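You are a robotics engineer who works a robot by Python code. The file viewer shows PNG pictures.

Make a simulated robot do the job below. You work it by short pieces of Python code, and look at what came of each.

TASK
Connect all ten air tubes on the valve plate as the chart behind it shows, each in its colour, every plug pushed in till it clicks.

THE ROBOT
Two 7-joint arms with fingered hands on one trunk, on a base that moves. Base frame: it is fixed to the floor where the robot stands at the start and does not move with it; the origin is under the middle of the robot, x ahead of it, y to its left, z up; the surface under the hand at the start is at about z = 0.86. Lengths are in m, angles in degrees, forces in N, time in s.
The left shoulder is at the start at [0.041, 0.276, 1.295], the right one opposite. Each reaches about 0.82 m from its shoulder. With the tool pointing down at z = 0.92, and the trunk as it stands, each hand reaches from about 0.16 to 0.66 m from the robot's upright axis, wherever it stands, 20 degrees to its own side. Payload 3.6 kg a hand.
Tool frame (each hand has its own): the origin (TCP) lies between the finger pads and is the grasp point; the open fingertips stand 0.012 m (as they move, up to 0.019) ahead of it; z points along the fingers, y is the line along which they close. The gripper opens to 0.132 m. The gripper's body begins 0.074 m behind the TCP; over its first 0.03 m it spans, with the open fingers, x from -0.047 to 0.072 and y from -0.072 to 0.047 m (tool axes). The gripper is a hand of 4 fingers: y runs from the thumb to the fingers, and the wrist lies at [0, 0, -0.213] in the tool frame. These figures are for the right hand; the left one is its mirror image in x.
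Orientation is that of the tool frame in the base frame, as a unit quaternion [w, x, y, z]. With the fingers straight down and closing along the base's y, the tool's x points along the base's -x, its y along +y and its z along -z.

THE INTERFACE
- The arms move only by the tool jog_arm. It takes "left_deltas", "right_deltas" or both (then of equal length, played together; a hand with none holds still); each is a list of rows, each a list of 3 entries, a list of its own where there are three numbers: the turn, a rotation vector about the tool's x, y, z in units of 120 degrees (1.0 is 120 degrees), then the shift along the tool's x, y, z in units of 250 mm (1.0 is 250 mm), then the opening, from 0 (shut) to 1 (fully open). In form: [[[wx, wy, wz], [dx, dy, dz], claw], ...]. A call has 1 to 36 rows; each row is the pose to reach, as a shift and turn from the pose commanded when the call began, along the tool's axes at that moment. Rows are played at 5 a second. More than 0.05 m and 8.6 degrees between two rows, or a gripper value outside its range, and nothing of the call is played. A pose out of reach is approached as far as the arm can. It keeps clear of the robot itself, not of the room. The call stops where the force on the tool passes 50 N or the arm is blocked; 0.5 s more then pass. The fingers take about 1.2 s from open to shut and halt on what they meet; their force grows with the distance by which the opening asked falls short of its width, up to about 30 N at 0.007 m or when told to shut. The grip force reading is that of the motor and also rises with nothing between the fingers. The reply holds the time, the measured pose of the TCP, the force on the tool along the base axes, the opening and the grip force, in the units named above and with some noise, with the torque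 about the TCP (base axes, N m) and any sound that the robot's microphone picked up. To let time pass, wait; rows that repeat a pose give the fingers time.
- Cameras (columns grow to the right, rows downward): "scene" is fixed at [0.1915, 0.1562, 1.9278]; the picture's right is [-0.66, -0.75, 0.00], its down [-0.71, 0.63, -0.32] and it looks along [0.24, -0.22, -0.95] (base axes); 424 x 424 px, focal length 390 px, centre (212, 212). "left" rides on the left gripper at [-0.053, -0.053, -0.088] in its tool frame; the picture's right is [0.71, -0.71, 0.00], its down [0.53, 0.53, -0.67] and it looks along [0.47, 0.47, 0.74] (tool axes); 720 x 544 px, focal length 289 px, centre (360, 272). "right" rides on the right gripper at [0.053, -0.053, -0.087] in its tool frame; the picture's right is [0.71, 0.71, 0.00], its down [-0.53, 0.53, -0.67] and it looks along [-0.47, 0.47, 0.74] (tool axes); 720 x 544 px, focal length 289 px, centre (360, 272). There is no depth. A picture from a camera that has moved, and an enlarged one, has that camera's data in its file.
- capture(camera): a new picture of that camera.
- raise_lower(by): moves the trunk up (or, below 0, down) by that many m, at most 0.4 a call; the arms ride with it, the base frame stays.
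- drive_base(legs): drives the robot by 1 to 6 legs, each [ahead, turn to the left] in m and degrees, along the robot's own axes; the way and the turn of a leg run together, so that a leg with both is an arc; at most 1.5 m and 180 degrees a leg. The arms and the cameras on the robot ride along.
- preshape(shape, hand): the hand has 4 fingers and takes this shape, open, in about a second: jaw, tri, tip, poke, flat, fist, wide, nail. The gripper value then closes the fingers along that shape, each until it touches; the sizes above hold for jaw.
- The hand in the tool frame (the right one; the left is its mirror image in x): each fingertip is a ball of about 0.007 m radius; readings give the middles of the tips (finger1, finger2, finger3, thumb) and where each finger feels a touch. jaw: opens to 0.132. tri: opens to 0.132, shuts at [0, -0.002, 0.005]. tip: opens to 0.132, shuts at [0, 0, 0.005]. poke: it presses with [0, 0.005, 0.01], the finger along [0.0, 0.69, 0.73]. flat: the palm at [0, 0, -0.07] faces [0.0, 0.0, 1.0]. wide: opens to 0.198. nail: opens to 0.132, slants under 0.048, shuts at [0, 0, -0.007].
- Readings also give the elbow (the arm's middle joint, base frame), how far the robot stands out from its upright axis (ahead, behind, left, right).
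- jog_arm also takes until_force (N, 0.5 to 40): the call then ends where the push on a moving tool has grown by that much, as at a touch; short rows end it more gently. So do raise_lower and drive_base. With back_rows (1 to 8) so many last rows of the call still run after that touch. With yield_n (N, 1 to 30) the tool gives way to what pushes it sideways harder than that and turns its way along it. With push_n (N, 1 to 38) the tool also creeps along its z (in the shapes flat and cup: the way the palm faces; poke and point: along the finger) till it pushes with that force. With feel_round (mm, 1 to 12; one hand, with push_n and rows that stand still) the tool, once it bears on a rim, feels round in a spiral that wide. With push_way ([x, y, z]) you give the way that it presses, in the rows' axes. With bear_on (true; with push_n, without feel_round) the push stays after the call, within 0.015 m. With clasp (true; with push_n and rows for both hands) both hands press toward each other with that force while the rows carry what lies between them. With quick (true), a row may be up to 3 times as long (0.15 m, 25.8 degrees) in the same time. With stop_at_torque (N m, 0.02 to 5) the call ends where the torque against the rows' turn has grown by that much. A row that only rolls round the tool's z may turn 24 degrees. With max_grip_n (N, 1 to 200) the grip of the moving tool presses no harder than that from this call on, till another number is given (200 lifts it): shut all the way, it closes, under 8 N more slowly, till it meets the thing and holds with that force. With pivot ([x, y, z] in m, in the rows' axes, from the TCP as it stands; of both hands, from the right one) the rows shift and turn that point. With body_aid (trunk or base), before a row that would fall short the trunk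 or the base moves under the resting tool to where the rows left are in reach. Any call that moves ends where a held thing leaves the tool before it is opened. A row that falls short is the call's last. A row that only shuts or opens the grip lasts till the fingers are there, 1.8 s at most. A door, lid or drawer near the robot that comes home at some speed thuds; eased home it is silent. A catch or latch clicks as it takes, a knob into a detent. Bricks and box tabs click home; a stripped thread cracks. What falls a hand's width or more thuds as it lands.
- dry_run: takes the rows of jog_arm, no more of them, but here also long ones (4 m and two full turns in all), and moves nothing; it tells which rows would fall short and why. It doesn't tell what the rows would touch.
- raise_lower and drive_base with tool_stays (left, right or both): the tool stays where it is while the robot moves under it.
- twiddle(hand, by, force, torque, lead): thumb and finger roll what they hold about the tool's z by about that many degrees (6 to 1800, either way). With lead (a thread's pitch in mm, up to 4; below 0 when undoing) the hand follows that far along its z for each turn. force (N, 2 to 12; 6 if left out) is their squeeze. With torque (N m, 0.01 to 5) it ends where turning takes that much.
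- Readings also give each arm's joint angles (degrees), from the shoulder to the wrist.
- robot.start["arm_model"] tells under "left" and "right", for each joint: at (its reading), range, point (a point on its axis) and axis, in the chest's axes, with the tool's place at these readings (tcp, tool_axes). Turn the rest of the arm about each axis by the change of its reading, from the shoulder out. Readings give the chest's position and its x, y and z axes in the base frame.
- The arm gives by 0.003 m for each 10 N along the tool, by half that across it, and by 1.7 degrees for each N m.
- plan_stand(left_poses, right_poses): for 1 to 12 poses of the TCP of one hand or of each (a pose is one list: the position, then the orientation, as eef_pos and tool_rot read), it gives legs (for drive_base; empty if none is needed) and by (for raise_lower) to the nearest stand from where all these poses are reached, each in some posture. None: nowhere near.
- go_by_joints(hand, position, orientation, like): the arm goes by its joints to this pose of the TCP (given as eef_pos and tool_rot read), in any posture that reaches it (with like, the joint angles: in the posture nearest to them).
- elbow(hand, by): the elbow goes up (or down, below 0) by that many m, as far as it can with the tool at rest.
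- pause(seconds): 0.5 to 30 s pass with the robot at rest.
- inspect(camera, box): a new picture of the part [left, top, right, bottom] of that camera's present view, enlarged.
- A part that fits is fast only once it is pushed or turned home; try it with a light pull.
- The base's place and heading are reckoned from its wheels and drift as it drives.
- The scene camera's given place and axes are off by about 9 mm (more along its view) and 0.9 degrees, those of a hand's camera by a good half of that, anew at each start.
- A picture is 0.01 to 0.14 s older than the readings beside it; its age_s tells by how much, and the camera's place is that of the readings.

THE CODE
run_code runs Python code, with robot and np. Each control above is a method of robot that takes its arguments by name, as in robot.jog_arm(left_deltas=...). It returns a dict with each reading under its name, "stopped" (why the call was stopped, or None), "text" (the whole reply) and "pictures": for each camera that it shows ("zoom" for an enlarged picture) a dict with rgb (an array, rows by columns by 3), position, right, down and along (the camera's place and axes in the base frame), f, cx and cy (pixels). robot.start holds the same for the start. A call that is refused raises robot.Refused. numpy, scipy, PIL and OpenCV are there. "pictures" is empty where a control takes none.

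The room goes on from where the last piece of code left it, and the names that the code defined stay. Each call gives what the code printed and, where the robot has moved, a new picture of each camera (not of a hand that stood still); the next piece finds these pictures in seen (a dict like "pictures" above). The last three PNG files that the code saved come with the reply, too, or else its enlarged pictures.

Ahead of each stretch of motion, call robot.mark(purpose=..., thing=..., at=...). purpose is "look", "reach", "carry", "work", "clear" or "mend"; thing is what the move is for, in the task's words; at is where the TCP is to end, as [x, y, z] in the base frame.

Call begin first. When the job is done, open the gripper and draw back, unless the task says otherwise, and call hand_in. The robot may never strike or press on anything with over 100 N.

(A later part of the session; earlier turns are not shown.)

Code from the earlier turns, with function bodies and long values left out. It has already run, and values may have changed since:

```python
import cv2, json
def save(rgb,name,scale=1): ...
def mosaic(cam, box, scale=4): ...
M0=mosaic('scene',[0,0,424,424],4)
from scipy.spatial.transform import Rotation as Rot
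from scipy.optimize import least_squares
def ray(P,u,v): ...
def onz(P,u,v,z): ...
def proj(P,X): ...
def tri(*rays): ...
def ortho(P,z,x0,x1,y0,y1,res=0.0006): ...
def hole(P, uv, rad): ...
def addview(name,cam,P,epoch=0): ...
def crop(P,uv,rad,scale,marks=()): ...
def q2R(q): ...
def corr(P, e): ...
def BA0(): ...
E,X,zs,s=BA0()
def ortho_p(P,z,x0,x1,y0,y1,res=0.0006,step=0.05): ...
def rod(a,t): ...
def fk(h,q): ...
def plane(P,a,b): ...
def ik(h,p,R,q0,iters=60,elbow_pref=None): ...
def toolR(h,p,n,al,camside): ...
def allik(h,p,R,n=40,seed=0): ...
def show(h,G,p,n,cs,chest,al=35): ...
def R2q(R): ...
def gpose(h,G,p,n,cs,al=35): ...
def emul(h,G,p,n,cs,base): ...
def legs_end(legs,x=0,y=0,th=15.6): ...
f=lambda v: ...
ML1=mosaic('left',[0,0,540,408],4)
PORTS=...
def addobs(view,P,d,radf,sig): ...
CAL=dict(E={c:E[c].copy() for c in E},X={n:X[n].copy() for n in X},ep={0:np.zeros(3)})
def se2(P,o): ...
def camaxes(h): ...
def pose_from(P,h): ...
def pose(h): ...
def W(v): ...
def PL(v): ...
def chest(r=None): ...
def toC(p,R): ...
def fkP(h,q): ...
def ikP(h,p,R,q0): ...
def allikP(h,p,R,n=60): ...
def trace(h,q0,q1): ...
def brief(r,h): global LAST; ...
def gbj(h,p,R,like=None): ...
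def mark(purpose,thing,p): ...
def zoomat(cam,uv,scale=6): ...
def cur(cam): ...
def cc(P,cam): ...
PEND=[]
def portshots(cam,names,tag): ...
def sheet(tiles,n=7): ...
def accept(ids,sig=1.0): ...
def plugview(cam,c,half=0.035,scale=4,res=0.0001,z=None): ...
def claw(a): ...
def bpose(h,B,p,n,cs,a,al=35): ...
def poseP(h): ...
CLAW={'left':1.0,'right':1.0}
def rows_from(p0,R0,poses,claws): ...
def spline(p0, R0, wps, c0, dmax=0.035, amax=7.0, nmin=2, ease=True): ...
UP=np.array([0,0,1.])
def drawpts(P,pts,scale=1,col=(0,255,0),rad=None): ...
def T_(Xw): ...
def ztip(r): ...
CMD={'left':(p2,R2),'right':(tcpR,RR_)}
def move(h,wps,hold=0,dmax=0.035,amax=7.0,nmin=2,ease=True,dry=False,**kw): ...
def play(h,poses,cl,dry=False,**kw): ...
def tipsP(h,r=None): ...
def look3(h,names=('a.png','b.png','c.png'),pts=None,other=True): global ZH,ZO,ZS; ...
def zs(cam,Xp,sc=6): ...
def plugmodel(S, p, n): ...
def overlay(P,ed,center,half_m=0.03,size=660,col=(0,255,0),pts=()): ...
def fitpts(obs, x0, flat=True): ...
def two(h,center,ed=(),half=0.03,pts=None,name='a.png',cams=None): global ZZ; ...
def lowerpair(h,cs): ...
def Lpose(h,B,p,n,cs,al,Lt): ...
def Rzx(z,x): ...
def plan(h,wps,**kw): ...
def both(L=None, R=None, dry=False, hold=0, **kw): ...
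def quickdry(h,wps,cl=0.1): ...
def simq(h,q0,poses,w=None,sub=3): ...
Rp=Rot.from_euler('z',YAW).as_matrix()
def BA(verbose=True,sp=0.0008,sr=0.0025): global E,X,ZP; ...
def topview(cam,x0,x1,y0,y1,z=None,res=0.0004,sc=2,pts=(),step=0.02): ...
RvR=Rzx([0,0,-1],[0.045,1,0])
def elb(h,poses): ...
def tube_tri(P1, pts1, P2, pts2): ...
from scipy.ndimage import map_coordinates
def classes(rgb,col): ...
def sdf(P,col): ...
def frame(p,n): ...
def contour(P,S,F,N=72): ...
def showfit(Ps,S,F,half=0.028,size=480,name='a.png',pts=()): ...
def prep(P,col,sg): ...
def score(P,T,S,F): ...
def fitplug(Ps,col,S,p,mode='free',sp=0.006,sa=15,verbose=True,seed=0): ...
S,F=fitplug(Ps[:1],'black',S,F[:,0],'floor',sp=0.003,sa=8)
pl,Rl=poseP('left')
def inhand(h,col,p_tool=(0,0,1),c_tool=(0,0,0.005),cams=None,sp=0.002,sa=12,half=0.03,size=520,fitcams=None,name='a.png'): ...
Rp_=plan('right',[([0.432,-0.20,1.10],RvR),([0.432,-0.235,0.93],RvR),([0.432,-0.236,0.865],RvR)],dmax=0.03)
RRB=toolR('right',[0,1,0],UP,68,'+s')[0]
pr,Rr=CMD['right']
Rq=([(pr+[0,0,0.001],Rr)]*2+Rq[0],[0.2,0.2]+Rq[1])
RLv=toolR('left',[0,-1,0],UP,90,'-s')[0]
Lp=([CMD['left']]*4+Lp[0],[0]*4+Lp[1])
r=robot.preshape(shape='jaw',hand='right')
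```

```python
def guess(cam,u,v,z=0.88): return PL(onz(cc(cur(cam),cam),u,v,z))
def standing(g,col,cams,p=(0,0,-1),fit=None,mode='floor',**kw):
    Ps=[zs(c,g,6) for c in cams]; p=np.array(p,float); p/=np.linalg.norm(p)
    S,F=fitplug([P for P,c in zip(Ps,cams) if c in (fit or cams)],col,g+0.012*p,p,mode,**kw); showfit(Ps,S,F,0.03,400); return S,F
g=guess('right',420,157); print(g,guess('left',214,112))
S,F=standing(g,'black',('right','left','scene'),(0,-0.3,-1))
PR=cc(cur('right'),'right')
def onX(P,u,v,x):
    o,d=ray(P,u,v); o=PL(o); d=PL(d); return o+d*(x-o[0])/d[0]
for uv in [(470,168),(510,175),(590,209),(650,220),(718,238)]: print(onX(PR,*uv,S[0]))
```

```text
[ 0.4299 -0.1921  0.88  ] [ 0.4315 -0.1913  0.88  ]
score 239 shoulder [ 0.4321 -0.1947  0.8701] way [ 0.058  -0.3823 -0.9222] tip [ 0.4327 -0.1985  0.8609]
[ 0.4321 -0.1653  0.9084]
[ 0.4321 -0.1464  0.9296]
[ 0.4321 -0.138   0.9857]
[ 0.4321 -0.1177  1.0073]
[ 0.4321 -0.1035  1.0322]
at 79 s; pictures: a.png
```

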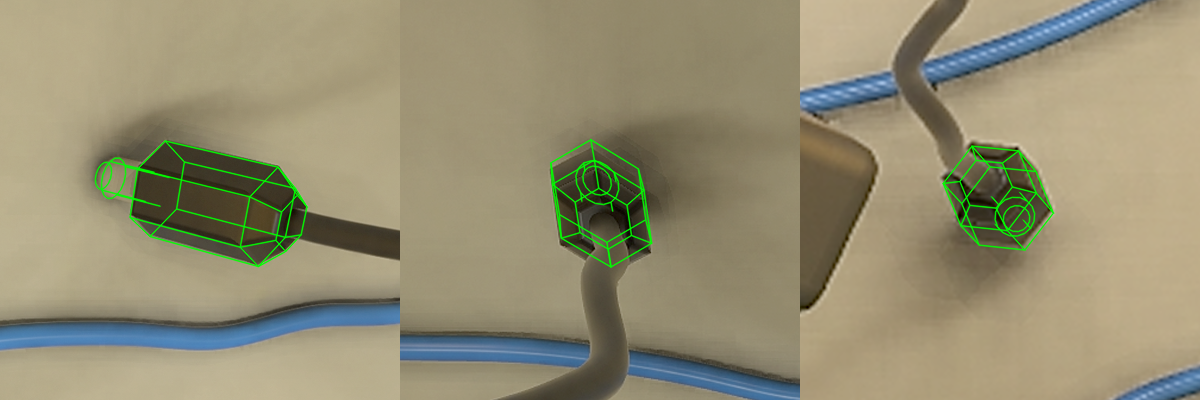

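```python
def approach(h,S,F,side,theta=35,back=0.045,cl=0.29,thing='',dry=False,gd=0.0125):
    # side: horizontal way in which the tube leaves the hand
    CMD[h]=poseP(h); side=np.array(side,float); side/=np.linalg.norm(side)
    p=F[:,0]; t0=side-p*(side@p); t0/=np.linalg.norm(t0); z=p*np.cos(np.radians(theta))+t0*np.sin(np.radians(theta))
    t=t0*np.cos(np.radians(theta))-p*np.sin(np.radians(theta))
    n=t*np.cos(np.radians(45))-z*np.sin(np.radians(45)); pp=t*np.sin(np.radians(45))+z*np.cos(np.radians(45))
    R=toolR(h,pp,n,45,'-s' if h=='left' else '+s')[0]
    Gc=S-gd*p; pg=Gc-0.005*z
    pl=plan(h,[(pg-back*z,R,cl),(pg-0.6*back*z,R,cl),(pg,R,cl)],dmax=0.014,amax=5)
    elb(h,pl[0]); print('tool z',z)
    kw={'L' if h=='left' else 'R':pl}; rr=both(dry=True,**kw)
    if dry or 'every row' not in rr['text']: return
    mark('reach',thing,pg); r=both(hold=1,**kw); print(r[h+'_fingertips']); return r
def recheck(h,S,F,col,gd=0.0125,cams=None):
    Gc=S-gd*F[:,0]; Ps=[zs(c,Gc,3 if c==h else 6) for c in (cams or (h,))]
    S,F=fitplug(Ps,col,S,F[:,0],'floor',sp=0.003,sa=8); showfit(Ps,S,F,0.04,480,pts=tipsP(h))
    p,R=poseP(h); print('grasp point in tool',((S-gd*F[:,0]-p)@R*1000).round(1),'angle',np.degrees(np.arccos(F[:,0]@R[:,2])).round(1)); return S,F
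TH='black tube for VALVE 4B - NEST IN'
r=approach('right',S,F,[0,1,0],thing=TH)
S,F=recheck('right',S,F,'black')
```

```text
right elbow min [ 0.316 -0.612  1.175] max [ 0.393 -0.514  1.269] q end [ 59.  45. -87. 121.  56. -64.  46.] q6 range -66.0 -54.0 q2min 45.0
tool z [ 0.0613  0.2169 -0.9743]
13 rows; every row is in reach
right fingertips at the last pose, as now bent (base frame): [[0.328, -0.235, 0.89], [0.427, -0.263, 0.895], [0.402, -0.361, 0.874], [0.303, -0.333, 0.866]]
t 82.2 stopped: None
right tcp [ 0.4321 -0.1902  0.8867] F [0.2 0.4 0.2] w 0.0376 grip 0.0 q [58.9, 45.4, -87.1, 121.4, 55.4, -64.0, 46.3] elbow [ 0.393 -0.512  1.171]
  > left_touch: [[-0.0066, 0.0012, 0.0033], [-0.0007, 0.0071, 0.0028], [0.0074, -0.0012, 0.0039], [0.0013, -0.0059, 0.0039]]
  > right joints allow a turn about the tool's z of: [200.0, -310.0]
  right err mm [ 1.4  1.4 -0.4] deg [ 0.14 -0.26 -0.16]
[[0.0261, 0.0007, 0.005], [-0.0006, 0.0256, 0.0052], [-0.0251, 0.0001, 0.0056], [0.0002, -0.0256, 0.005]]
score 110 shoulder [ 0.4327 -0.1933  0.87  ] way [ 0.1205 -0.4082 -0.9049] tip [ 0.4339 -0.1974  0.8609]
grasp point in tool [ 1.4 -0.9  4.9] angle 36.9
at 82 s; pictures: scene, right, a.png
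```

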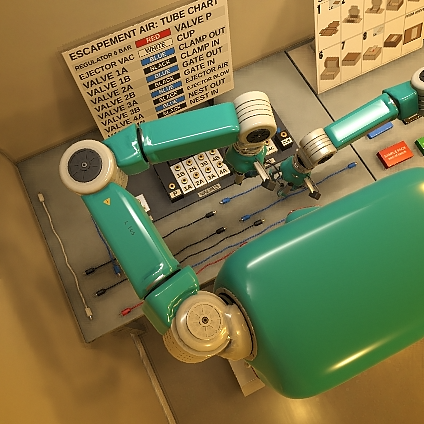

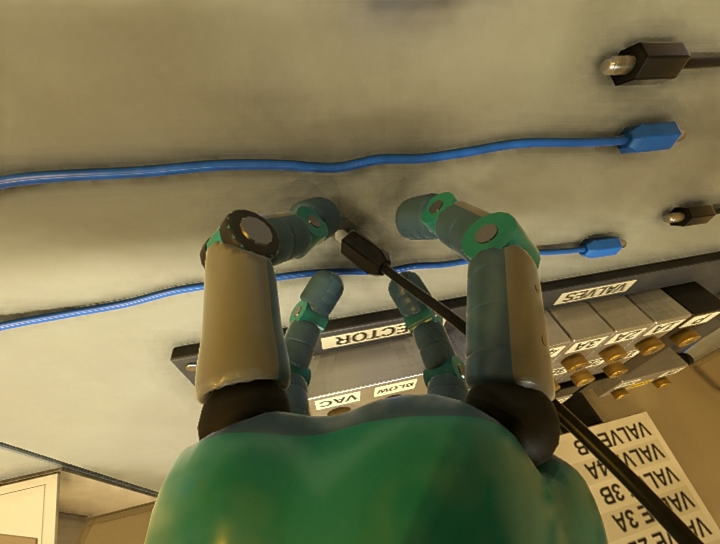

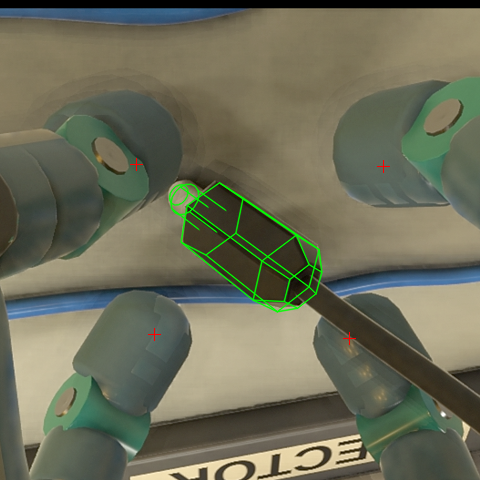

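```python
r=both(R=([CMD['right']]*4,[0.2,0.12,0,0]),max_grip_n=14); print(r['right_fingertips'])
def Rt(h,tdir,tilt):
    # hand whose tube side faces tdir (level), fingers tilted that way by tilt degrees
    return toolR(h,list(tdir[:2])+[0],UP,90-tilt,'-s' if h=='left' else '+s')[0]
def port(n): return PL(X[n])
if r['right_gripper_force']>8:
    CMD['right']=poseP('right'); CMD['left']=poseP('left')
    RL=Rt('left',[0.35,-0.94],22); RR=Rt('right',[0,1],28)
    tipL=np.array([0.006,-0.006,0.023])
    pL=port('4B')+[0,0,0.035]-RL@tipL
    Lp=plan('left',[([0.50,-0.02,1.09],Rt('left',[0.2,-1],12)),(pL+[-0.01,0,0.03],RL),(pL,RL)],dmax=0.02)
    Rq=plan('right',[(CMD['right'][0]+[0,-0.01,0.04],CMD['right'][1]),([0.50,-0.24,0.99],Rt('right',[0,1],22)),([0.605,-0.25,1.02],RR)],dmax=0.02)
    elb('left',Lp[0]); rr=both(L=Lp,R=Rq,dry=True)
    if 'every row' in rr['text']:
        mark('carry',TH,pL); r=both(L=Lp,R=Rq,hold=1)
        St,Ft=inhand('left','black',(0.26,-0.26,0.93),(0,0,0.003),cams=('left','right','scene'),fitcams=('left','right'),sa=10)
```

```text
t 84.5 stopped: None
right tcp [ 0.4322 -0.1902  0.8869] F [0.  0.2 0.3] w 0.0175 grip 11.6 q [58.9, 45.4, -87.0, 121.4, 55.4, -64.0, 46.3] elbow [ 0.394 -0.511  1.178]
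  > left_mean force: [-0.03, 0.09, -0.18]
  > left_touch: [[-0.0073, 0.0012, 0.0025], [-0.0007, 0.007, 0.0032], [0.0072, -0.0013, 0.0043], [0.0012, -0.0058, 0.0054]]
  > right_mean force: [0.11, -0.04, 0.2]
  > right_touch: [[0.0082, 0.0014, 0.0016], [0.0013, 0.0083, 0.0026], [-0.006, -0.0014, 0.0056], [-0.0011, -0.0076, 0.0041]]
  > right joints allow a turn about the tool's z of: [200.0, -310.0]
  right err mm [ 1.5  1.3 -0.3] deg [ 0.14 -0.27 -0.17]
[[0.0113, 0.0004, 0.0027], [-0.0005, 0.0124, 0.0028], [-0.0102, -0.0001, 0.0028], [0.0004, -0.0106, 0.0029]]
left elbow min [0.453 0.258 1.186] max [0.475 0.311 1.308] q end [ 66.  31. -68.  88.  72. -66.  45.] q6 range -96.0 -66.0 q2min 31.0
15 rows; every row is in reach
left fingertips at the last pose, as now bent (base frame): [[0.566, -0.221, 0.97], [0.582, -0.219, 0.97], [0.58, -0.206, 0.964], [0.566, -0.207, 0.963]]
right fingertips at the last pose, as now bent (base frame): [[0.509, -0.392, 1.022], [0.526, -0.397, 1.022], [0.521, -0.41, 1.014], [0.506, -0.406, 1.014]]
t 88.2 stopped: None
left tcp [ 0.6092 -0.0491  0.9688] F [-0.3  1.3  0.1] w 0.0145 grip 11.6 q [65.7, 31.2, -68.0, 89.0, 71.7, -65.7, 44.7] elbow [0.451 0.286 1.188]
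right tcp [ 0.6066 -0.2506  1.0201] F [-0.4  0.5 -0.1] w 0.0176 grip 14.2 q [68.4, 55.2, -71.0, 91.4, 104.8, -62.4, -3.7] elbow [ 0.396 -0.541  1.253]
  > left_touch: [[-0.0072, 0.0004, 0.0038], [-0.0012, 0.007, 0.0034], [0.0068, -0.0004, 0.0044], [0.0011, -0.0067, 0.004]]
  > right_touch: [[0.0083, 0.0006, 0.0012], [0.001, 0.0079, 0.0017], [-0.0063, -0.0014, 0.0038], [-0.0007, -0.007, 0.0045]]
  > left joints allow a turn about the tool's z of: [220.0, -160.0]
  > right joints allow a turn about the tool's z of: [210.0, -170.0]
  left err mm [-0.3  1.   0.9] deg [-0.2  -0.22 -0.21]
  right err mm [ 1.3 -0.5  0. ] deg [-0.23  0.03  0.28]
score 96 shoulder [ 0.61   -0.0521  0.9519] way [ 0.0285 -0.0672 -0.9973] tip [ 0.6103 -0.0528  0.942 ]
in tool: shoulder [ 3.6 -2.6 17.2] way [ 0.22  -0.219  0.951] angle 18.1 tip [ 5.8 -4.8 26.7]
at 88 s; pictures: scene, right, left, a.png
```

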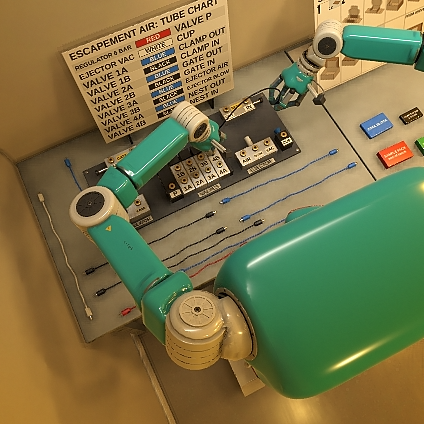

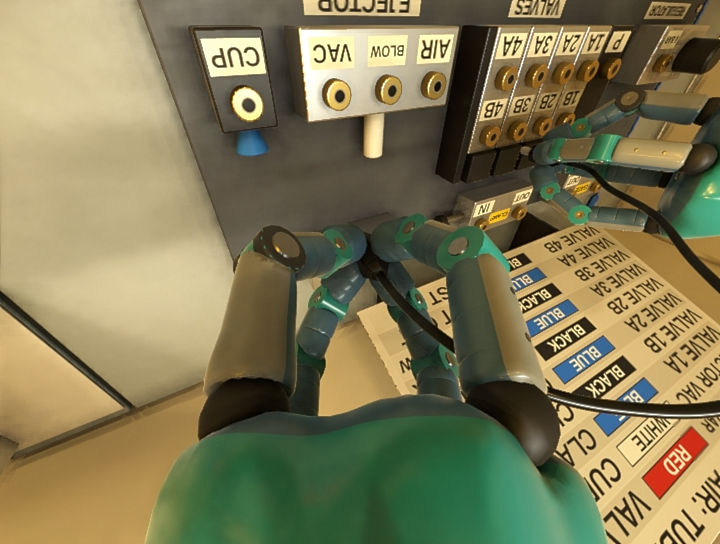

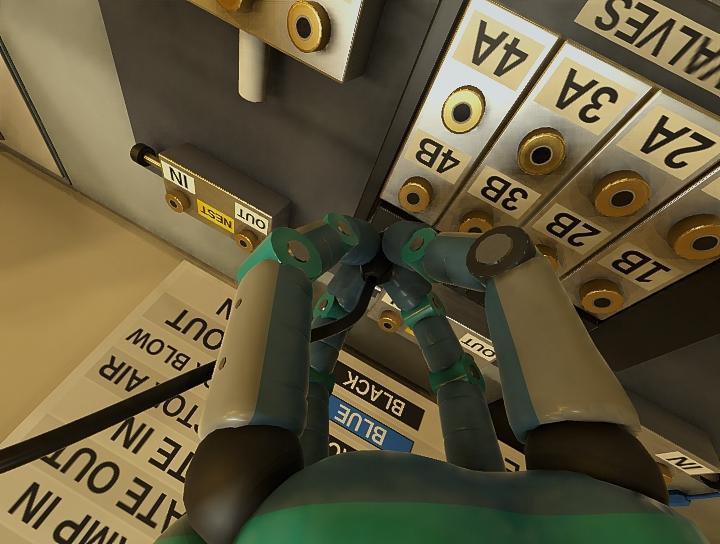

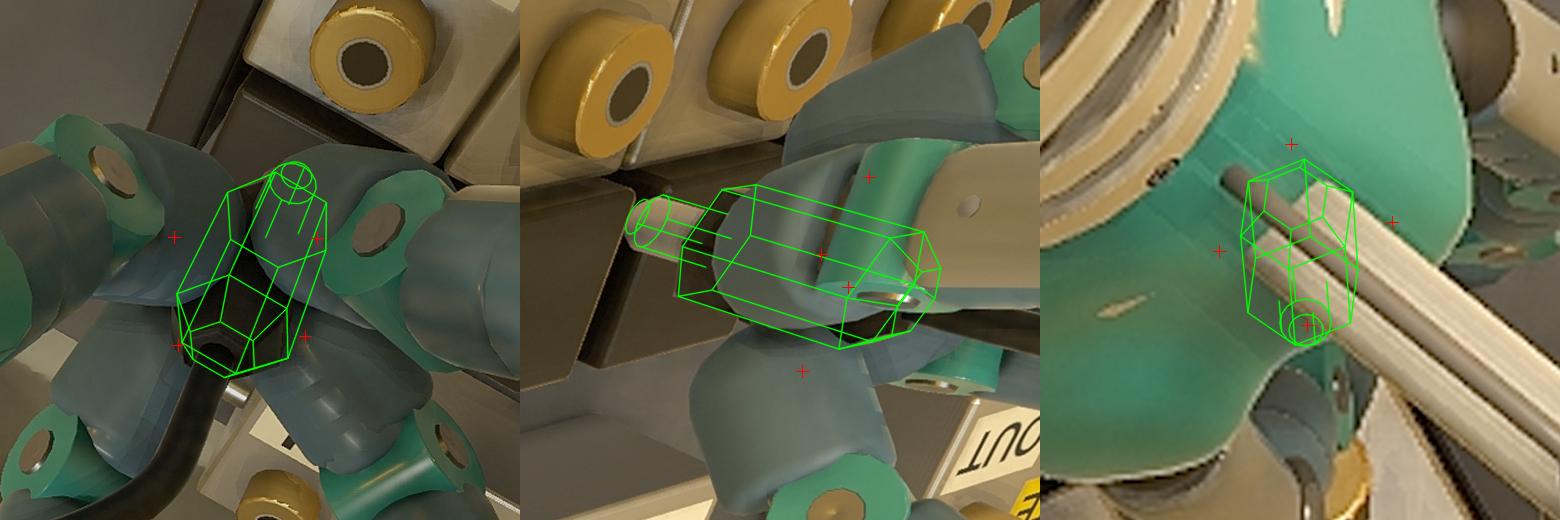

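```python
def detect(cam,names,maxn=7,near=None):
    P0=cur(cam); Pc=cc(P0,cam); H,Wd=P0['rgb'].shape[:2]; out=[]
    names=sorted(names,key=lambda n:np.linalg.norm(PL(X[n])-near)) if near is not None else names
    for n in names:
        dep=(X[n]-Pc['position'])@Pc['along']
        if dep<0.04: continue
        uv=proj(Pc,X[n])
        if not(12<uv[0]<Wd-12 and 12<uv[1]<H-12): continue
        r_,g_,b_=P0['rgb'][int(uv[1])-6:int(uv[1])+7,int(uv[0])-6:int(uv[0])+7].reshape(-1,3).astype(float).T
        if dep>0.12 and (r_>g_*1.08).mean()<0.3: continue
        Z=zoomat(cam,uv,6 if dep>0.13 else 4); Zc=cc(Z,cam); u=proj(Zc,X[n])
        ring=proj(Zc,X[n]+0.00335*np.stack([np.cos(np.arange(24)*np.pi/12),np.sin(np.arange(24)*np.pi/12),np.zeros(24)],1))-u
        g=cv2.GaussianBlur(Z['rgb'][...,0].astype(np.float32),(0,0),1.0); sc=Z['f']/dep
        rng_=int(0.0045*sc); st_=max(1,rng_//22); dx,dy=np.meshgrid(np.arange(-rng_,rng_+1,st_),np.arange(-rng_,rng_+1,st_))
        def val(cx,cy):
            smp=lambda k:map_coordinates(g,[cy[...,None]+ring[:,1]*k-0.5,cx[...,None]+ring[:,0]*k-0.5],order=1,mode='nearest')
            a,b,c=smp(0.5),smp(0.82),smp(1.6)
            return np.percentile((c-np.maximum(a,b))/(c+10),20,axis=-1)
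        v=val(u[0]+dx,u[1]+dy); k=np.unravel_index(v.argmax(),v.shape)
        if v[k]<0.2: continue
        c0=u+[dx[k],dy[k]]
        try: c,a=hole(Z,c0,int(np.abs(ring).max()*1.6)+2)
        except Exception: continue
        ex=cv2.contourArea(ring.astype(np.float32))
        if not 0.7<a/ex<1.35 or np.linalg.norm(c-c0)/sc>0.001: continue
        out.append((n,{k_:v_ for k_,v_ in Z.items() if k_!='rgb'},c,sc))
        if len(out)>=maxn: break
    return out
DV={'left':np.zeros(6),'right':np.zeros(6),'scene':np.zeros(6)}
def register(cam,near,keep=None,wide=1.0):
    ob=detect(cam,PORTS,near=near)
    sd=np.array([0.001]*3+[0.003]*3)*wide
    def f(y):
        return np.concatenate([y]+[(proj(corr(Z,E[cam]+y*sd),X[n])-c)/sc/0.00015 for n,Z,c,sc in ob])
    s=least_squares(f,np.zeros(6),loss='soft_l1'); DV[cam]=s.x*sd
    print(cam,'ports',[o[0] for o in ob],'dv',(DV[cam][:3]*1000).round(1),np.degrees(DV[cam][3:]).round(2),'res',np.abs(s.fun[6:]*0.15).max().round(2) if ob else None)
    if keep and len(ob)>=2:
        for n,Z,c,sc in ob: PEND.append((keep+'_'+cam+'_'+n,cam,Z,n,c)); accept([len(PEND)-1],0.6)
    return ob
def zr(cam,Xp,sc=6): return corr(zoomat(cam,proj(cc(cur(cam),cam),W(Xp)),sc),E[cam]+DV[cam])
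INH={}
def measure(h,col,pn,keep=None,sp=0.0012,sa=6,cams=None,size=600,name='a.png'):
    o='right' if h=='left' else 'left'; P_=port(pn); cams=cams or (h,o)
    for c in cams: register(c,P_,keep)
    Pown=cur(h); p0,R0=pose_from(Pown,h)
    # true hand pose as the own camera's registration gives it
    Pa,Pb=corr(Pown,E[h]),corr(Pown,E[h]+DV[h]); A=np.stack([Pa['right'],Pa['down'],Pa['along']],1); B=np.stack([Pb['right'],Pb['down'],Pb['along']],1); dR=B@A.T
    p=PL(Pb['position']+dR@(p0-Pa['position'])); R=Rp.T@dR@R0
    St,Ft=INH[h]; S=p+R@St; F=R@Ft
    Ps=[zr(c,S-0.005*F[:,0],4 if c==h else 6) for c in cams]
    S,F=fitplug(Ps,col,S,F[:,0],'free',sp=sp,sa=sa)
    INH[h]=((S-p)@R,R.T@F); tip=S+0.010*F[:,0]
    ed=plugmodel(S,F[:,0],F[:,2])+[(P_,P_+[0,0,max(tip[2]-P_[2],0.002)])]
    save(np.hstack([overlay(P,ed,S+0.002*F[:,0],0.026,size,pts=[P_]) for P in Ps]),name)
    print('tip-port mm',((tip-P_)*1000).round(1),'lean deg',np.degrees(F[:2,0]).round(1),'in tool',(INH[h][0]*1000).round(1),INH[h][1][:,0].round(3))
    return tip-P_,F[:,0],S
INH['left']=(St,Ft)
d,way,S=measure('left','black','4B',keep='v4')
```

```text
left ports ['4B', '3A', '2A', 'AIR', '1B', 'CIN', 'NOUT'] dv [ 0.4 -0.5 -0.5] [0.06 0.12 0.01] res 0.07
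right ports ['4B', '3B', '4A', '3A', '2B', '2A', 'AIR'] dv [ 0.2  0.2 -1. ] [ 0.06  0.07 -0.01] res 0.08
score 112 shoulder [ 0.6094 -0.0514  0.9524] way [ 0.0343 -0.0543 -0.9979] tip [ 0.6097 -0.052   0.9424]
tip-port mm [ 0.7 -0.2 33.3] lean deg [ 2.  -3.1] in tool [ 3.9 -2.3 16.4] [ 0.234 -0.216  0.948]
at 88 s; pictures: a.png
```

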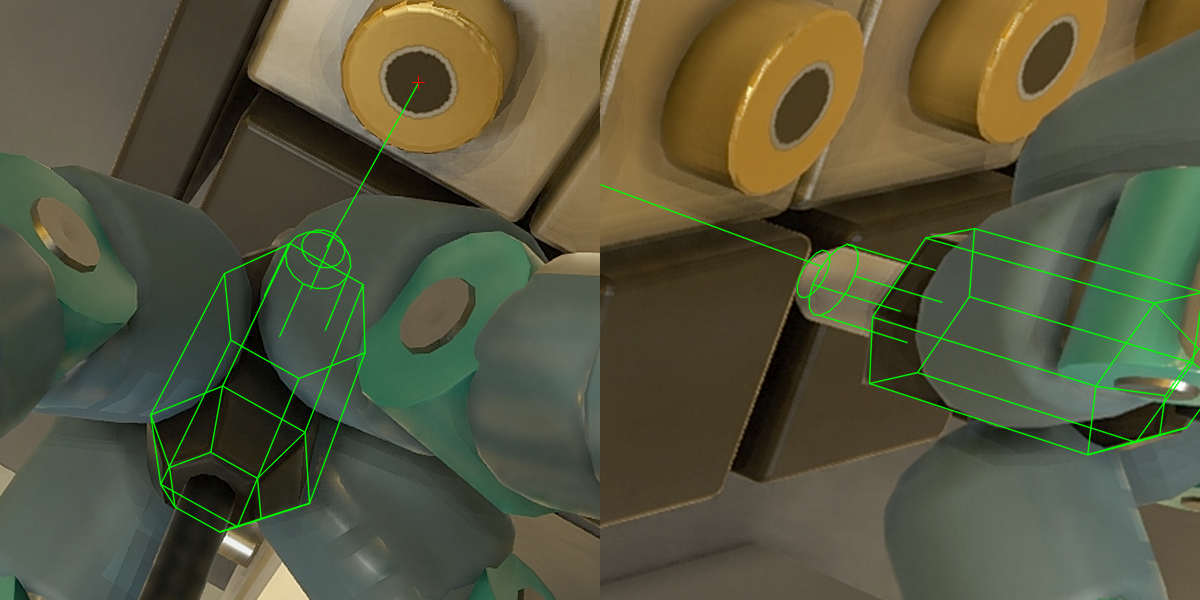

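```python
def align(h,d,way,height,rot=True):
    # pose that puts the stem upright, its tip that high over the hole
    p,R=poseP(h); St,Ft=INH[h]; tipt=St+0.010*Ft[:,0]; tip=p+R@tipt
    ax=np.cross(way,[0,0,-1.]); dR=Rot.from_rotvec(ax/np.linalg.norm(ax)*np.arcsin(np.linalg.norm(ax))).as_matrix() if rot else np.eye(3)
    R2=dR@R; return tip-d+[0,0,height]-R2@tipt,R2
def one(h,pl,**kw): return both(**{'L' if h=='left' else 'R':pl},**kw)
CMD['left']=poseP('left')
tg=align('left',d,way,0.004)
r=one('left',plan('left',[tg],dmax=0.008,amax=2),hold=1)
d,way,S=measure('left','black','4B')
```

```text
t 90.1 stopped: None
left tcp [ 0.61   -0.0522  0.9417] F [ 0.5  0.1 -0.3] w 0.0146 grip 11.9 q [65.2, 27.6, -69.9, 83.2, 71.6, -66.3, 42.8] elbow [0.455 0.269 1.176]
  > left_touch: [[-0.007, 0.0001, 0.0032], [-0.0016, 0.0067, 0.0026], [0.0067, -0.0024, 0.0037], [0.001, -0.0056, 0.0044]]
  > right_touch: [[0.0077, 0.0018, 0.0018], [0.001, 0.0076, 0.0026], [-0.005, -0.0003, 0.0045], [-0.0004, -0.0061, 0.004]]
  > left joints allow a turn about the tool's z of: [210.0, -160.0]
  left err mm [-0.5 -1.8 -1.3] deg [-0.21  0.05  0.  ]
left ports ['4A', '3A', '2A', 'AIR', '1B', 'CIN', 'NOUT'] dv [ 0.4  0.7 -0.3] [-0.02  0.05 -0.01] res 0.07
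right ports ['4B', '4A', '3A', '2A', 'AIR', '1B', 'CIN'] dv [ 0.4  0.3 -1. ] [ 0.06  0.05 -0.04] res 0.32
score 104 shoulder [ 0.6095 -0.0535  0.9226] way [-0.0067 -0.023  -0.9997] tip [ 0.6094 -0.0538  0.9126]
tip-port mm [ 0.4 -2.   3.5] lean deg [-0.4 -1.3] in tool [ 3.6 -2.2 16.6] [ 0.214 -0.216  0.953]
at 90 s; pictures: scene, left, a.png
```

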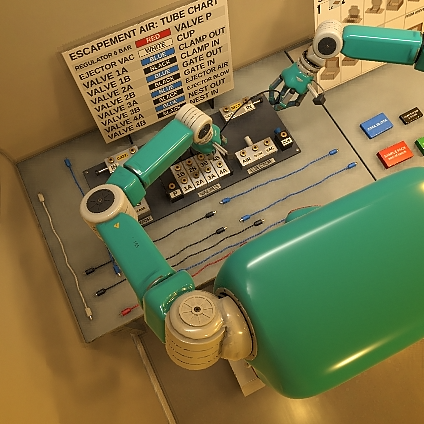

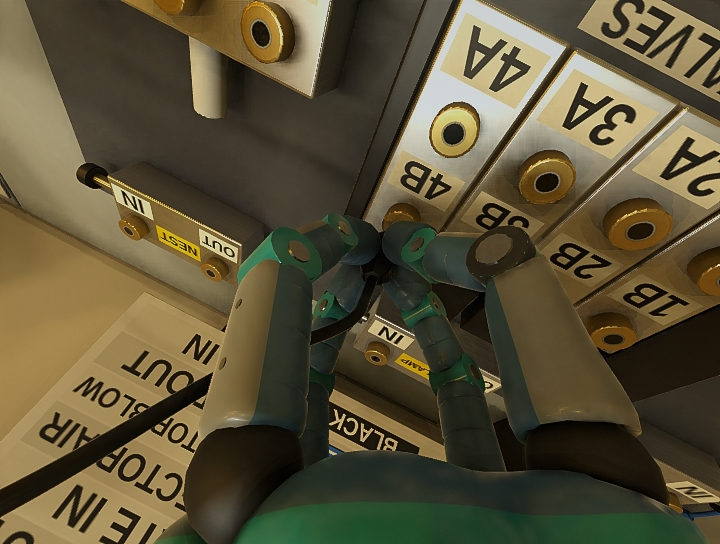

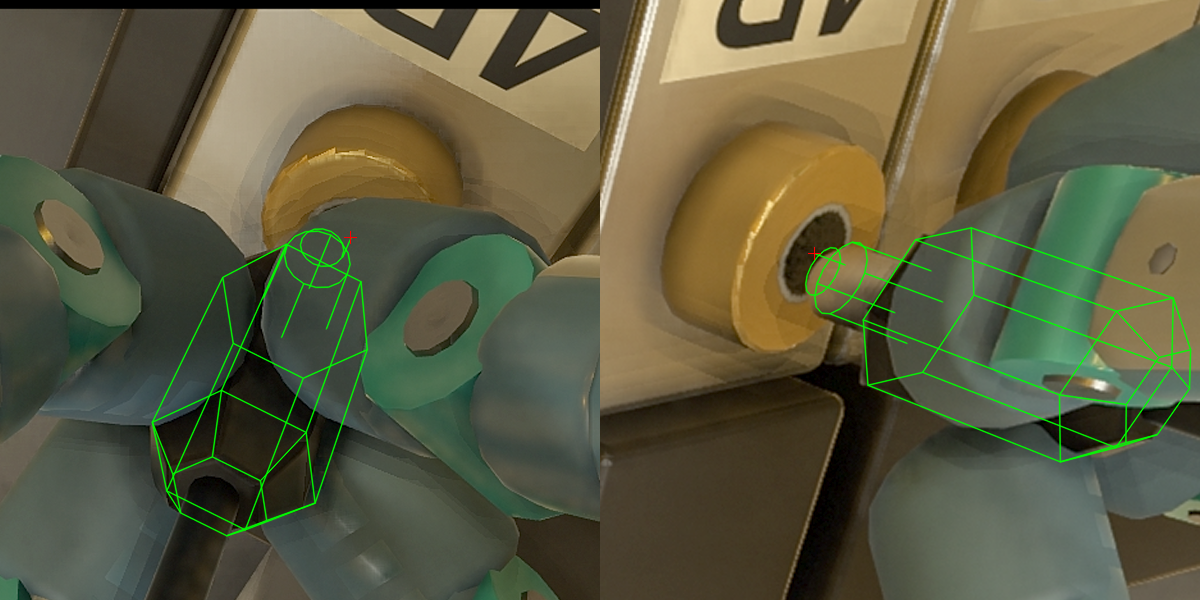

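```python
CMD['left']=poseP('left')
tg=align('left',d,way,0.0015,rot=False)
def tiperr(h,tg,height):
    p,R=poseP(h); St,Ft=INH[h]; tipt=St+0.010*Ft[:,0]
    e=(p+R@tipt)-(tg[0]+tg[1]@tipt)+[0,0,height]; print('tip-port by arm mm',(e*1000).round(1)); return e
r=one('left',([tg]*2,[0,0]))
e=tiperr('left',tg,0.0015)
if np.linalg.norm(e[:2])<0.0012:
    mark('work',TH,tg[0]-[0,0,0.0115])
    p,R=CMD['left']
    r=one('left',([(p+[-e[0],-e[1],-0.002*i],R) for i in range(1,8)],[0]*7),until_force=6)
    e=tiperr('left',tg,0.0015)
    d,way,S=measure('left','black','4B')
```

```text
t 91.0 stopped: None
left tcp [ 0.6093 -0.0473  0.938 ] F [-0.6  0.7 -0.9] w 0.0145 grip 12.5 q [64.9, 27.9, -69.9, 83.4, 71.5, -66.2, 42.6] elbow [0.451 0.272 1.175]
  > left_touch: [[-0.0069, 0.0005, 0.0032], [-0.0012, 0.0069, 0.0037], [0.007, -0.0004, 0.0044], [0.001, -0.0063, 0.0044]]
  > right_touch: [[0.0081, 0.0006, 0.0015], [0.0007, 0.0078, 0.0017], [-0.0059, -0.0009, 0.0035], [-0.0011, -0.0067, 0.004]]
  > left joints allow a turn about the tool's z of: [210.0, -160.0]
  left err mm [0.1 1.2 0.9] deg [-0.04 -0.07  0.09]
tip-port by arm mm [0.1 1.1 2.4]
t 92.8 stopped: stopped in row 6 (left hand): the force on the tool changed by as much as was asked; the commanded pose now lies on the row's line, as far along as the tool got
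left tcp [ 0.6102 -0.0493  0.9313] F [-0.7  2.5  0.8] w 0.0145 grip 11.9 q [64.4, 27.3, -70.2, 82.4, 71.0, -65.7, 42.2] elbow [0.453 0.271 1.174]
  > left_touch: [[-0.007, 0.0002, 0.0033], [-0.001, 0.0072, 0.0035], [0.0073, -0.0004, 0.0047], [0.0014, -0.0055, 0.005]]
  > right_touch: [[0.0076, 0.0017, 0.0017], [0.0012, 0.0084, 0.002], [-0.0059, -0.001, 0.0041], [-0.0009, -0.0068, 0.0042]]
  > left joints allow a turn about the tool's z of: [210.0, -160.0]
  > stopped in row 6 (left hand): the force on the tool changed by as much as was asked; the commanded pose now lies on the row's line, as far along as the tool got
  left err mm [1.2 0.8 8.3] deg [0.15 0.04 0.08]
tip-port by arm mm [ 1.1 -0.3 -4.2]
left ports ['4A', '3A', '2A', 'AIR', '1B', 'CIN', 'NOUT'] dv [ 1.1 -0.2 -0. ] [ 0.   -0.02 -0.01] res 0.07
right ports ['4A', '3A', '2A', 'AIR', '1B', 'CIN', '1A'] dv [-1.  -0.3 -1.2] [0.01 0.01 0.  ] res 0.09
score 96 shoulder [ 0.6093 -0.0517  0.9145] way [-0.0165  0.0055 -0.9998] tip [ 0.6092 -0.0517  0.9045]
tip-port mm [ 0.2  0.1 -4.7] lean deg [-0.9  0.3] in tool [ 3.4 -2.3 16.1] [ 0.234 -0.235  0.944]
at 93 s; pictures: scene, left, a.png
```

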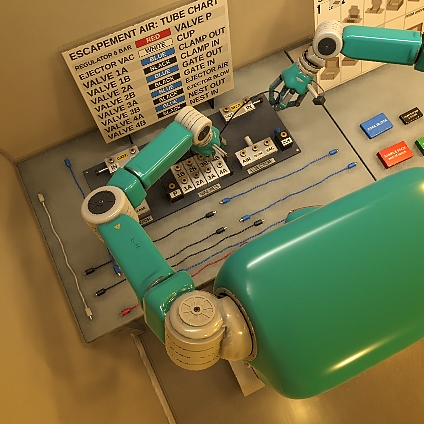

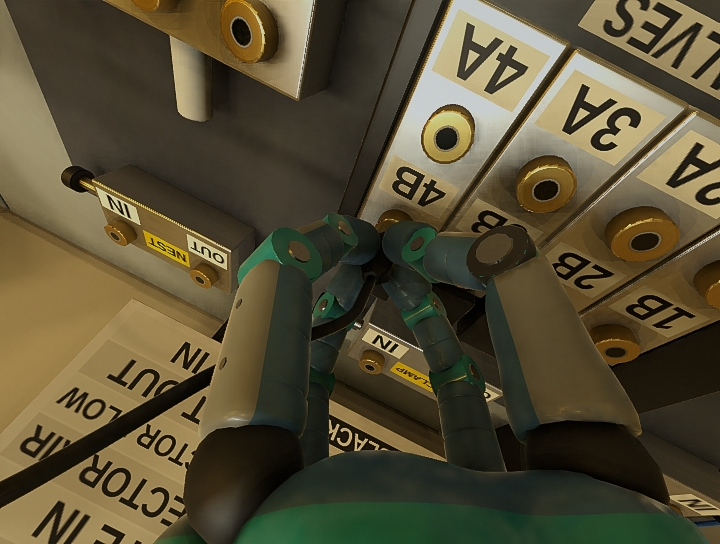

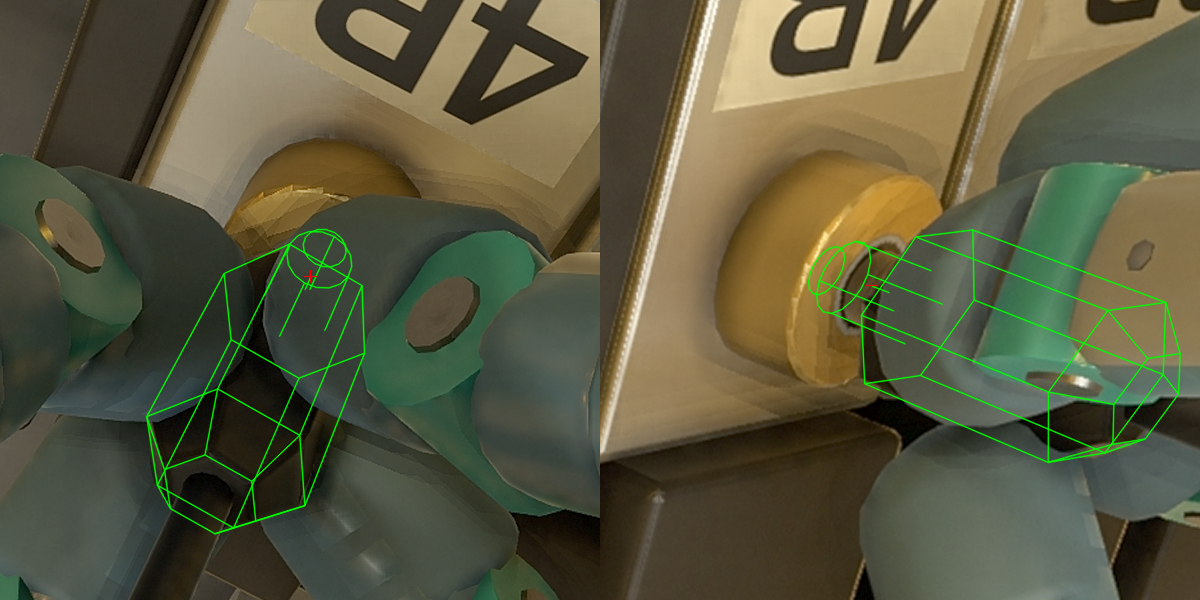

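```python
CMD['left']=poseP('left'); p,R=CMD['left']
r=one('left',([(p+[0,0,-0.002*i],R) for i in range(1,7)],[0]*6),until_force=22)
e=tiperr('left',tg,0.0015); print(r['left_fingertips'])
d,way,S=measure('left','black','4B')
```

```text
t 94.5 stopped: None
left tcp [ 0.6096 -0.0504  0.9244] F [-1.9  3.2  9.8] w 0.0146 grip 11.5 q [63.9, 26.8, -70.3, 81.7, 70.5, -65.1, 41.8] elbow [0.447 0.265 1.17 ]
  > left_touch: [[-0.0072, 0.0004, 0.0031], [-0.001, 0.0074, 0.0034], [0.0064, -0.0005, 0.005], [0.0007, -0.0064, 0.0043]]
  > right_touch: [[0.0076, 0.0001, 0.0017], [0.0004, 0.0081, 0.0021], [-0.0066, -0.001, 0.0038], [-0.0004, -0.0073, 0.0037]]
  > left joints allow a turn about the tool's z of: [210.0, -160.0]
  > heard: snap
  left err mm [-0.8 -0.4  6.3] deg [-0.12 -0.2  -0.  ]
tip-port by arm mm [ 0.4 -0.7 -9.9]
[[-0.0108, 0.0005, 0.0034], [0.0003, 0.0109, 0.003], [0.0098, -0.0002, 0.0032], [0.0002, -0.01, 0.0036]]
left ports ['4A', '3A', '2A', 'AIR', '1B', 'CIN', 'NOUT'] dv [0.9 0.4 0.8] [0.02 0.07 0.05] res 0.07
right ports ['4A', '3A', '2A', 'AIR', '1B', 'CIN', '1A'] dv [-1.  -0.3 -1.3] [ 0.01 -0.01  0.  ] res 0.2
score 93 shoulder [ 0.6092 -0.0515  0.9086] way [-0.0328  0.0087 -0.9994] tip [ 0.6089 -0.0514  0.8986]
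tip-port mm [ -0.1   0.3 -10.5] lean deg [-1.9  0.5] in tool [ 3.5 -2.7 15.9] [ 0.229 -0.253  0.94 ]
at 94 s; pictures: scene, left, a.png
```

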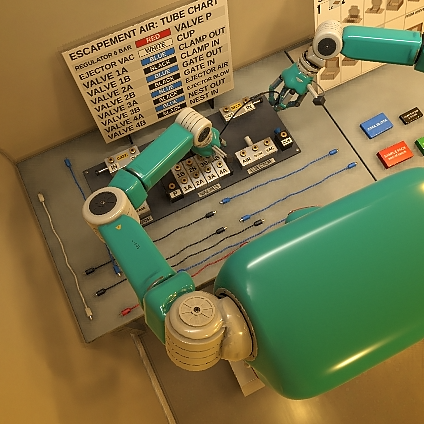

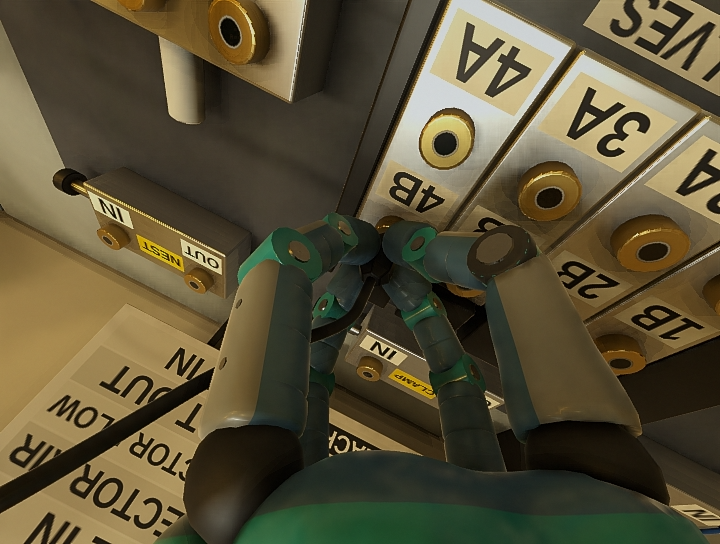

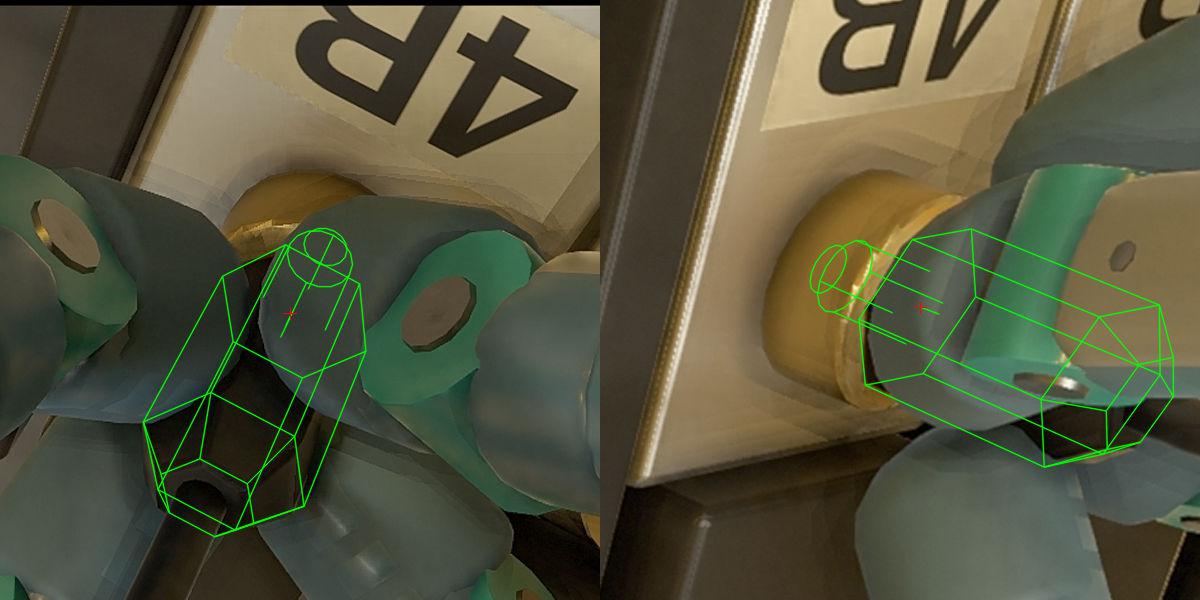

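```python
PLc,PRc=corr(cur('left'),E['left']+DV['left']),corr(cur('right'),E['right']+DV['right']); M0c=cc(M0,'scene'); ML1c=cc(ML1,'left')
x,e=tri(ray(M0c,936,356),ray(PLc,134,299),ray(PRc,358,308)); print('chart BR',PL(x),np.round(e,4))
x,e=tri(ray(M0c,427,574),ray(ML1c,148/0.75,340/0.75)); print('chart BL',PL(x),np.round(e,4))
x,e=tri(ray(M0c,680,113),ray(se2(cc(robot.start['pictures']['right'],'right'),CAL['ep'][0]),61,453)); print('red label',PL(x),np.round(e,4))
p,R=CMD['left']
r=one('left',([(p+[0,0,0.004],R),(p+[0,0,0.008],R),(p+[0,0,0.009],R),(p+[0,0,0.009],R)],[0]*4))
e=tiperr('left',tg,0.0015)
```

```text
chart BR [ 0.7609 -0.2027  0.9211] [0.0031 0.0011 0.0022]
chart BL [0.7619 0.214  0.9258] [0.0001 0.0001]
red label [ 0.828  -0.0446  1.1785] [0.0003 0.0003]
t 95.8 stopped: None
left tcp [ 0.6088 -0.0494  0.9262] F [ 0.6  2.3 -5.4] w 0.0146 grip 11.8 q [64.0, 27.0, -70.3, 82.2, 70.6, -65.6, 42.2] elbow [0.447 0.265 1.17 ]
  > left_touch: [[-0.0063, 0.0001, 0.0034], [-0.0008, 0.0072, 0.0021], [0.0068, -0.0009, 0.0044], [0.0012, -0.0051, 0.0039]]
  > right_touch: [[0.0086, 0.0003, 0.0017], [0.0013, 0.0078, 0.0014], [-0.0066, -0.0016, 0.0041], [-0.0014, -0.0074, 0.0029]]
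  > left joints allow a turn about the tool's z of: [210.0, -160.0]
  left err mm [ 0.   1.1 -2.7] deg [0.14 0.1  0.02]
tip-port by arm mm [ 1.1  0.9 -9.9]
at 96 s; pictures: scene
```

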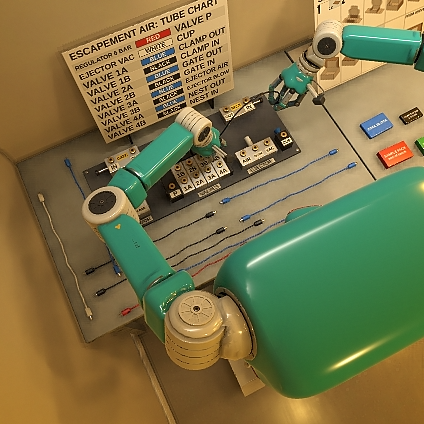

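```python
def handpts(h,p,R,rt=0.012):
    sx=1 if h=='right' else -1; out=[]
    rk=0.044+0.27*(rt-0.012); rd=0.027+0.8*(rt-0.012)
    for u in ([1,0],[0,1],[-1,0],[0,-1]):
        u=np.array(u+[0.]); out+=[(u*rt+[0,0,0.004],0.008),(u*rd+[0,0,-0.009],0.008),(u*rk+[0,0,-0.035],0.009),(u*0.037+[0,0,-0.075],0.010)]
    for a in np.arange(8)*np.pi/4: out+=[(np.array([0.037*np.cos(a),0.037*np.sin(a),-0.092]),0.016)]
    c=np.array([sx,-1,0])/np.sqrt(2)
    out+=[(c*0.082+[0,0,-0.097],0.017),(c*0.10+[0,0,-0.117],0.017),(np.array([0,0,-0.145]),0.045),(np.array([0,0,-0.213]),0.062)]
    return np.array([p+R@a for a,b in out]),np.array([b for a,b in out])
def chartgap(h,p,R,rt=0.012):
    P_,r_=handpts(h,p,R,rt); zc=np.maximum(P_[:,2],0.92)
    dx=np.maximum((0.761+0.265*(zc-0.924)-P_[:,0])*0.967,0); dy=np.maximum(np.maximum(P_[:,1]-0.214,-0.203-P_[:,1]),0)
    return round(float((np.hypot(dx,dy)-r_).min()),4)
def hover(h,pn,tdir,height):
    St,Ft=INH[h]; R=Rt(h,tdir,0); way=R@Ft[:,0]; ax=np.cross(way,[0,0,-1.])
    R=Rot.from_rotvec(ax/np.linalg.norm(ax)*np.arcsin(np.linalg.norm(ax))).as_matrix()@R
    return port(pn)+[0,0,height]-R@(St+0.010*Ft[:,0]),R
def nominal(h,deg=20):
    R=Rt(h,[1,0],0); t=R.T@np.array([1.,0,0]); a=np.radians(deg); w=np.array([0,0,1.])*np.cos(a)-t*np.sin(a)
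    return np.array([0,0,0.0035])+0.0135*w,frame(w,t)
INH['right']=nominal('right',24)
for td in ([0,1],[0.15,1],[0.35,0.94]):
    tg=hover('right','NIN',td,-0.01); print(td,chartgap('right',*tg),chartgap('right',*tg,0.022))
tgR=hover('right','NIN',[0.15,1],0.02)
CMD['right']=poseP('right')
pl,Rl=poseP('left'); CLAW['left']=0.235
RO=Rt('left',[0.3,-0.95],30)
Lq=plan('left',[(pl-0.05*Rl[:,2],Rl),([0.655,-0.01,1.045],RO)],dmax=0.018)
Lq=([(pl,Rl)]*2+Lq[0],[0.17,0.235]+Lq[1])
Rq=plan('right',[(tgR[0]+[-0.02,0,0.035],tgR[1]),tgR],dmax=0.016)
Rq=([CMD['right']]*4+Rq[0],[0]*4+Rq[1])
elb('left',Lq[0]); rr=both(L=Lq,R=Rq,dry=True); print(min(chartgap('left',*a,0.022) for a in Lq[0]))
```

```text
[0, 1] 0.0148 0.0127
[0.15, 1] 0.0154 0.0128
[0.35, 0.94] 0.0189 0.0136
left elbow min [0.448 0.265 1.168] max [0.453 0.322 1.212] q end [ 67.  39. -59.  87.  83. -66.  30.] q6 range -69.0 -66.0 q2min 27.0
15 rows; every row is in reach
left fingertips at the last pose, as now bent (base frame): [[0.621, -0.193, 1.047], [0.637, -0.193, 1.047], [0.636, -0.179, 1.039], [0.621, -0.181, 1.039]]
right fingertips at the last pose, as now bent (base frame): [[0.627, -0.399, 0.956], [0.642, -0.406, 0.955], [0.635, -0.417, 0.949], [0.622, -0.412, 0.949]]
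0.1028
at 96 s; pictures: scene
```

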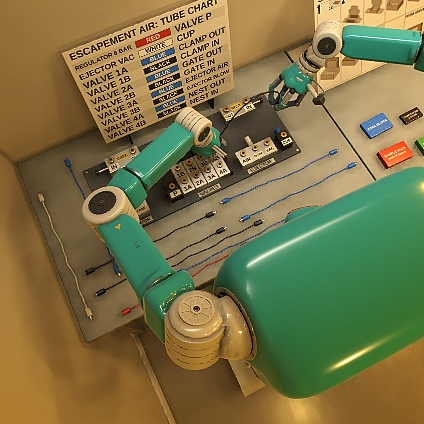

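```python
mark('carry',TH,tgR[0]); r=both(L=Lq,R=Rq,hold=1)
d,way,S=measure('right','black','NIN',keep='v5',sp=0.002,sa=9)
```

```text
t 100.0 stopped: None
left tcp [ 0.6556 -0.0094  1.0438] F [-0.5  0.9 -0.8] w 0.0317 grip 0.0 q [66.4, 38.4, -58.0, 86.8, 82.3, -66.7, 30.3] elbow [0.447 0.32  1.211]
right tcp [ 0.7187 -0.2257  0.9548] F [1.  0.1 0. ] w 0.0179 grip 13.6 q [70.8, 30.9, -71.4, 49.3, 102.1, -64.4, -13.4] elbow [ 0.444 -0.428  1.212]
  > right_touch: [[0.0079, 0.0017, 0.0022], [0.0009, 0.0079, 0.0022], [-0.006, -0.0011, 0.0029], [-0.0007, -0.0066, 0.0036]]
  > left joints allow a turn about the tool's z of: [200.0, -140.0]
  > right joints allow a turn about the tool's z of: [190.0, -160.0]
  left err mm [-1.2 -2.  -0.5] deg [0.25 0.17 0.34]
  right err mm [-0.1 -0.1 -0.1] deg [-0.06 -0.27  0.11]
right ports ['NIN', 'NOUT', 'CIN', 'COUT'] dv [-2.  -0.7 -0.8] [0.08 0.   0.05] res 0.02
left ports ['NIN', 'NOUT', '2B', '1B', 'GIN'] dv [1.  0.9 0.4] [0.04 0.03 0.09] res 0.08
score 124 shoulder [ 0.7167 -0.2231  0.9388] way [-0.0233  0.0463 -0.9987] tip [ 0.7165 -0.2227  0.9288]
tip-port mm [-2.5  0.8 19.7] lean deg [-1.3  2.7] in tool [-1.7 -3.2 16.1] [-0.237 -0.283  0.929]
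at 100 s; pictures: scene, right, left, a.png
```

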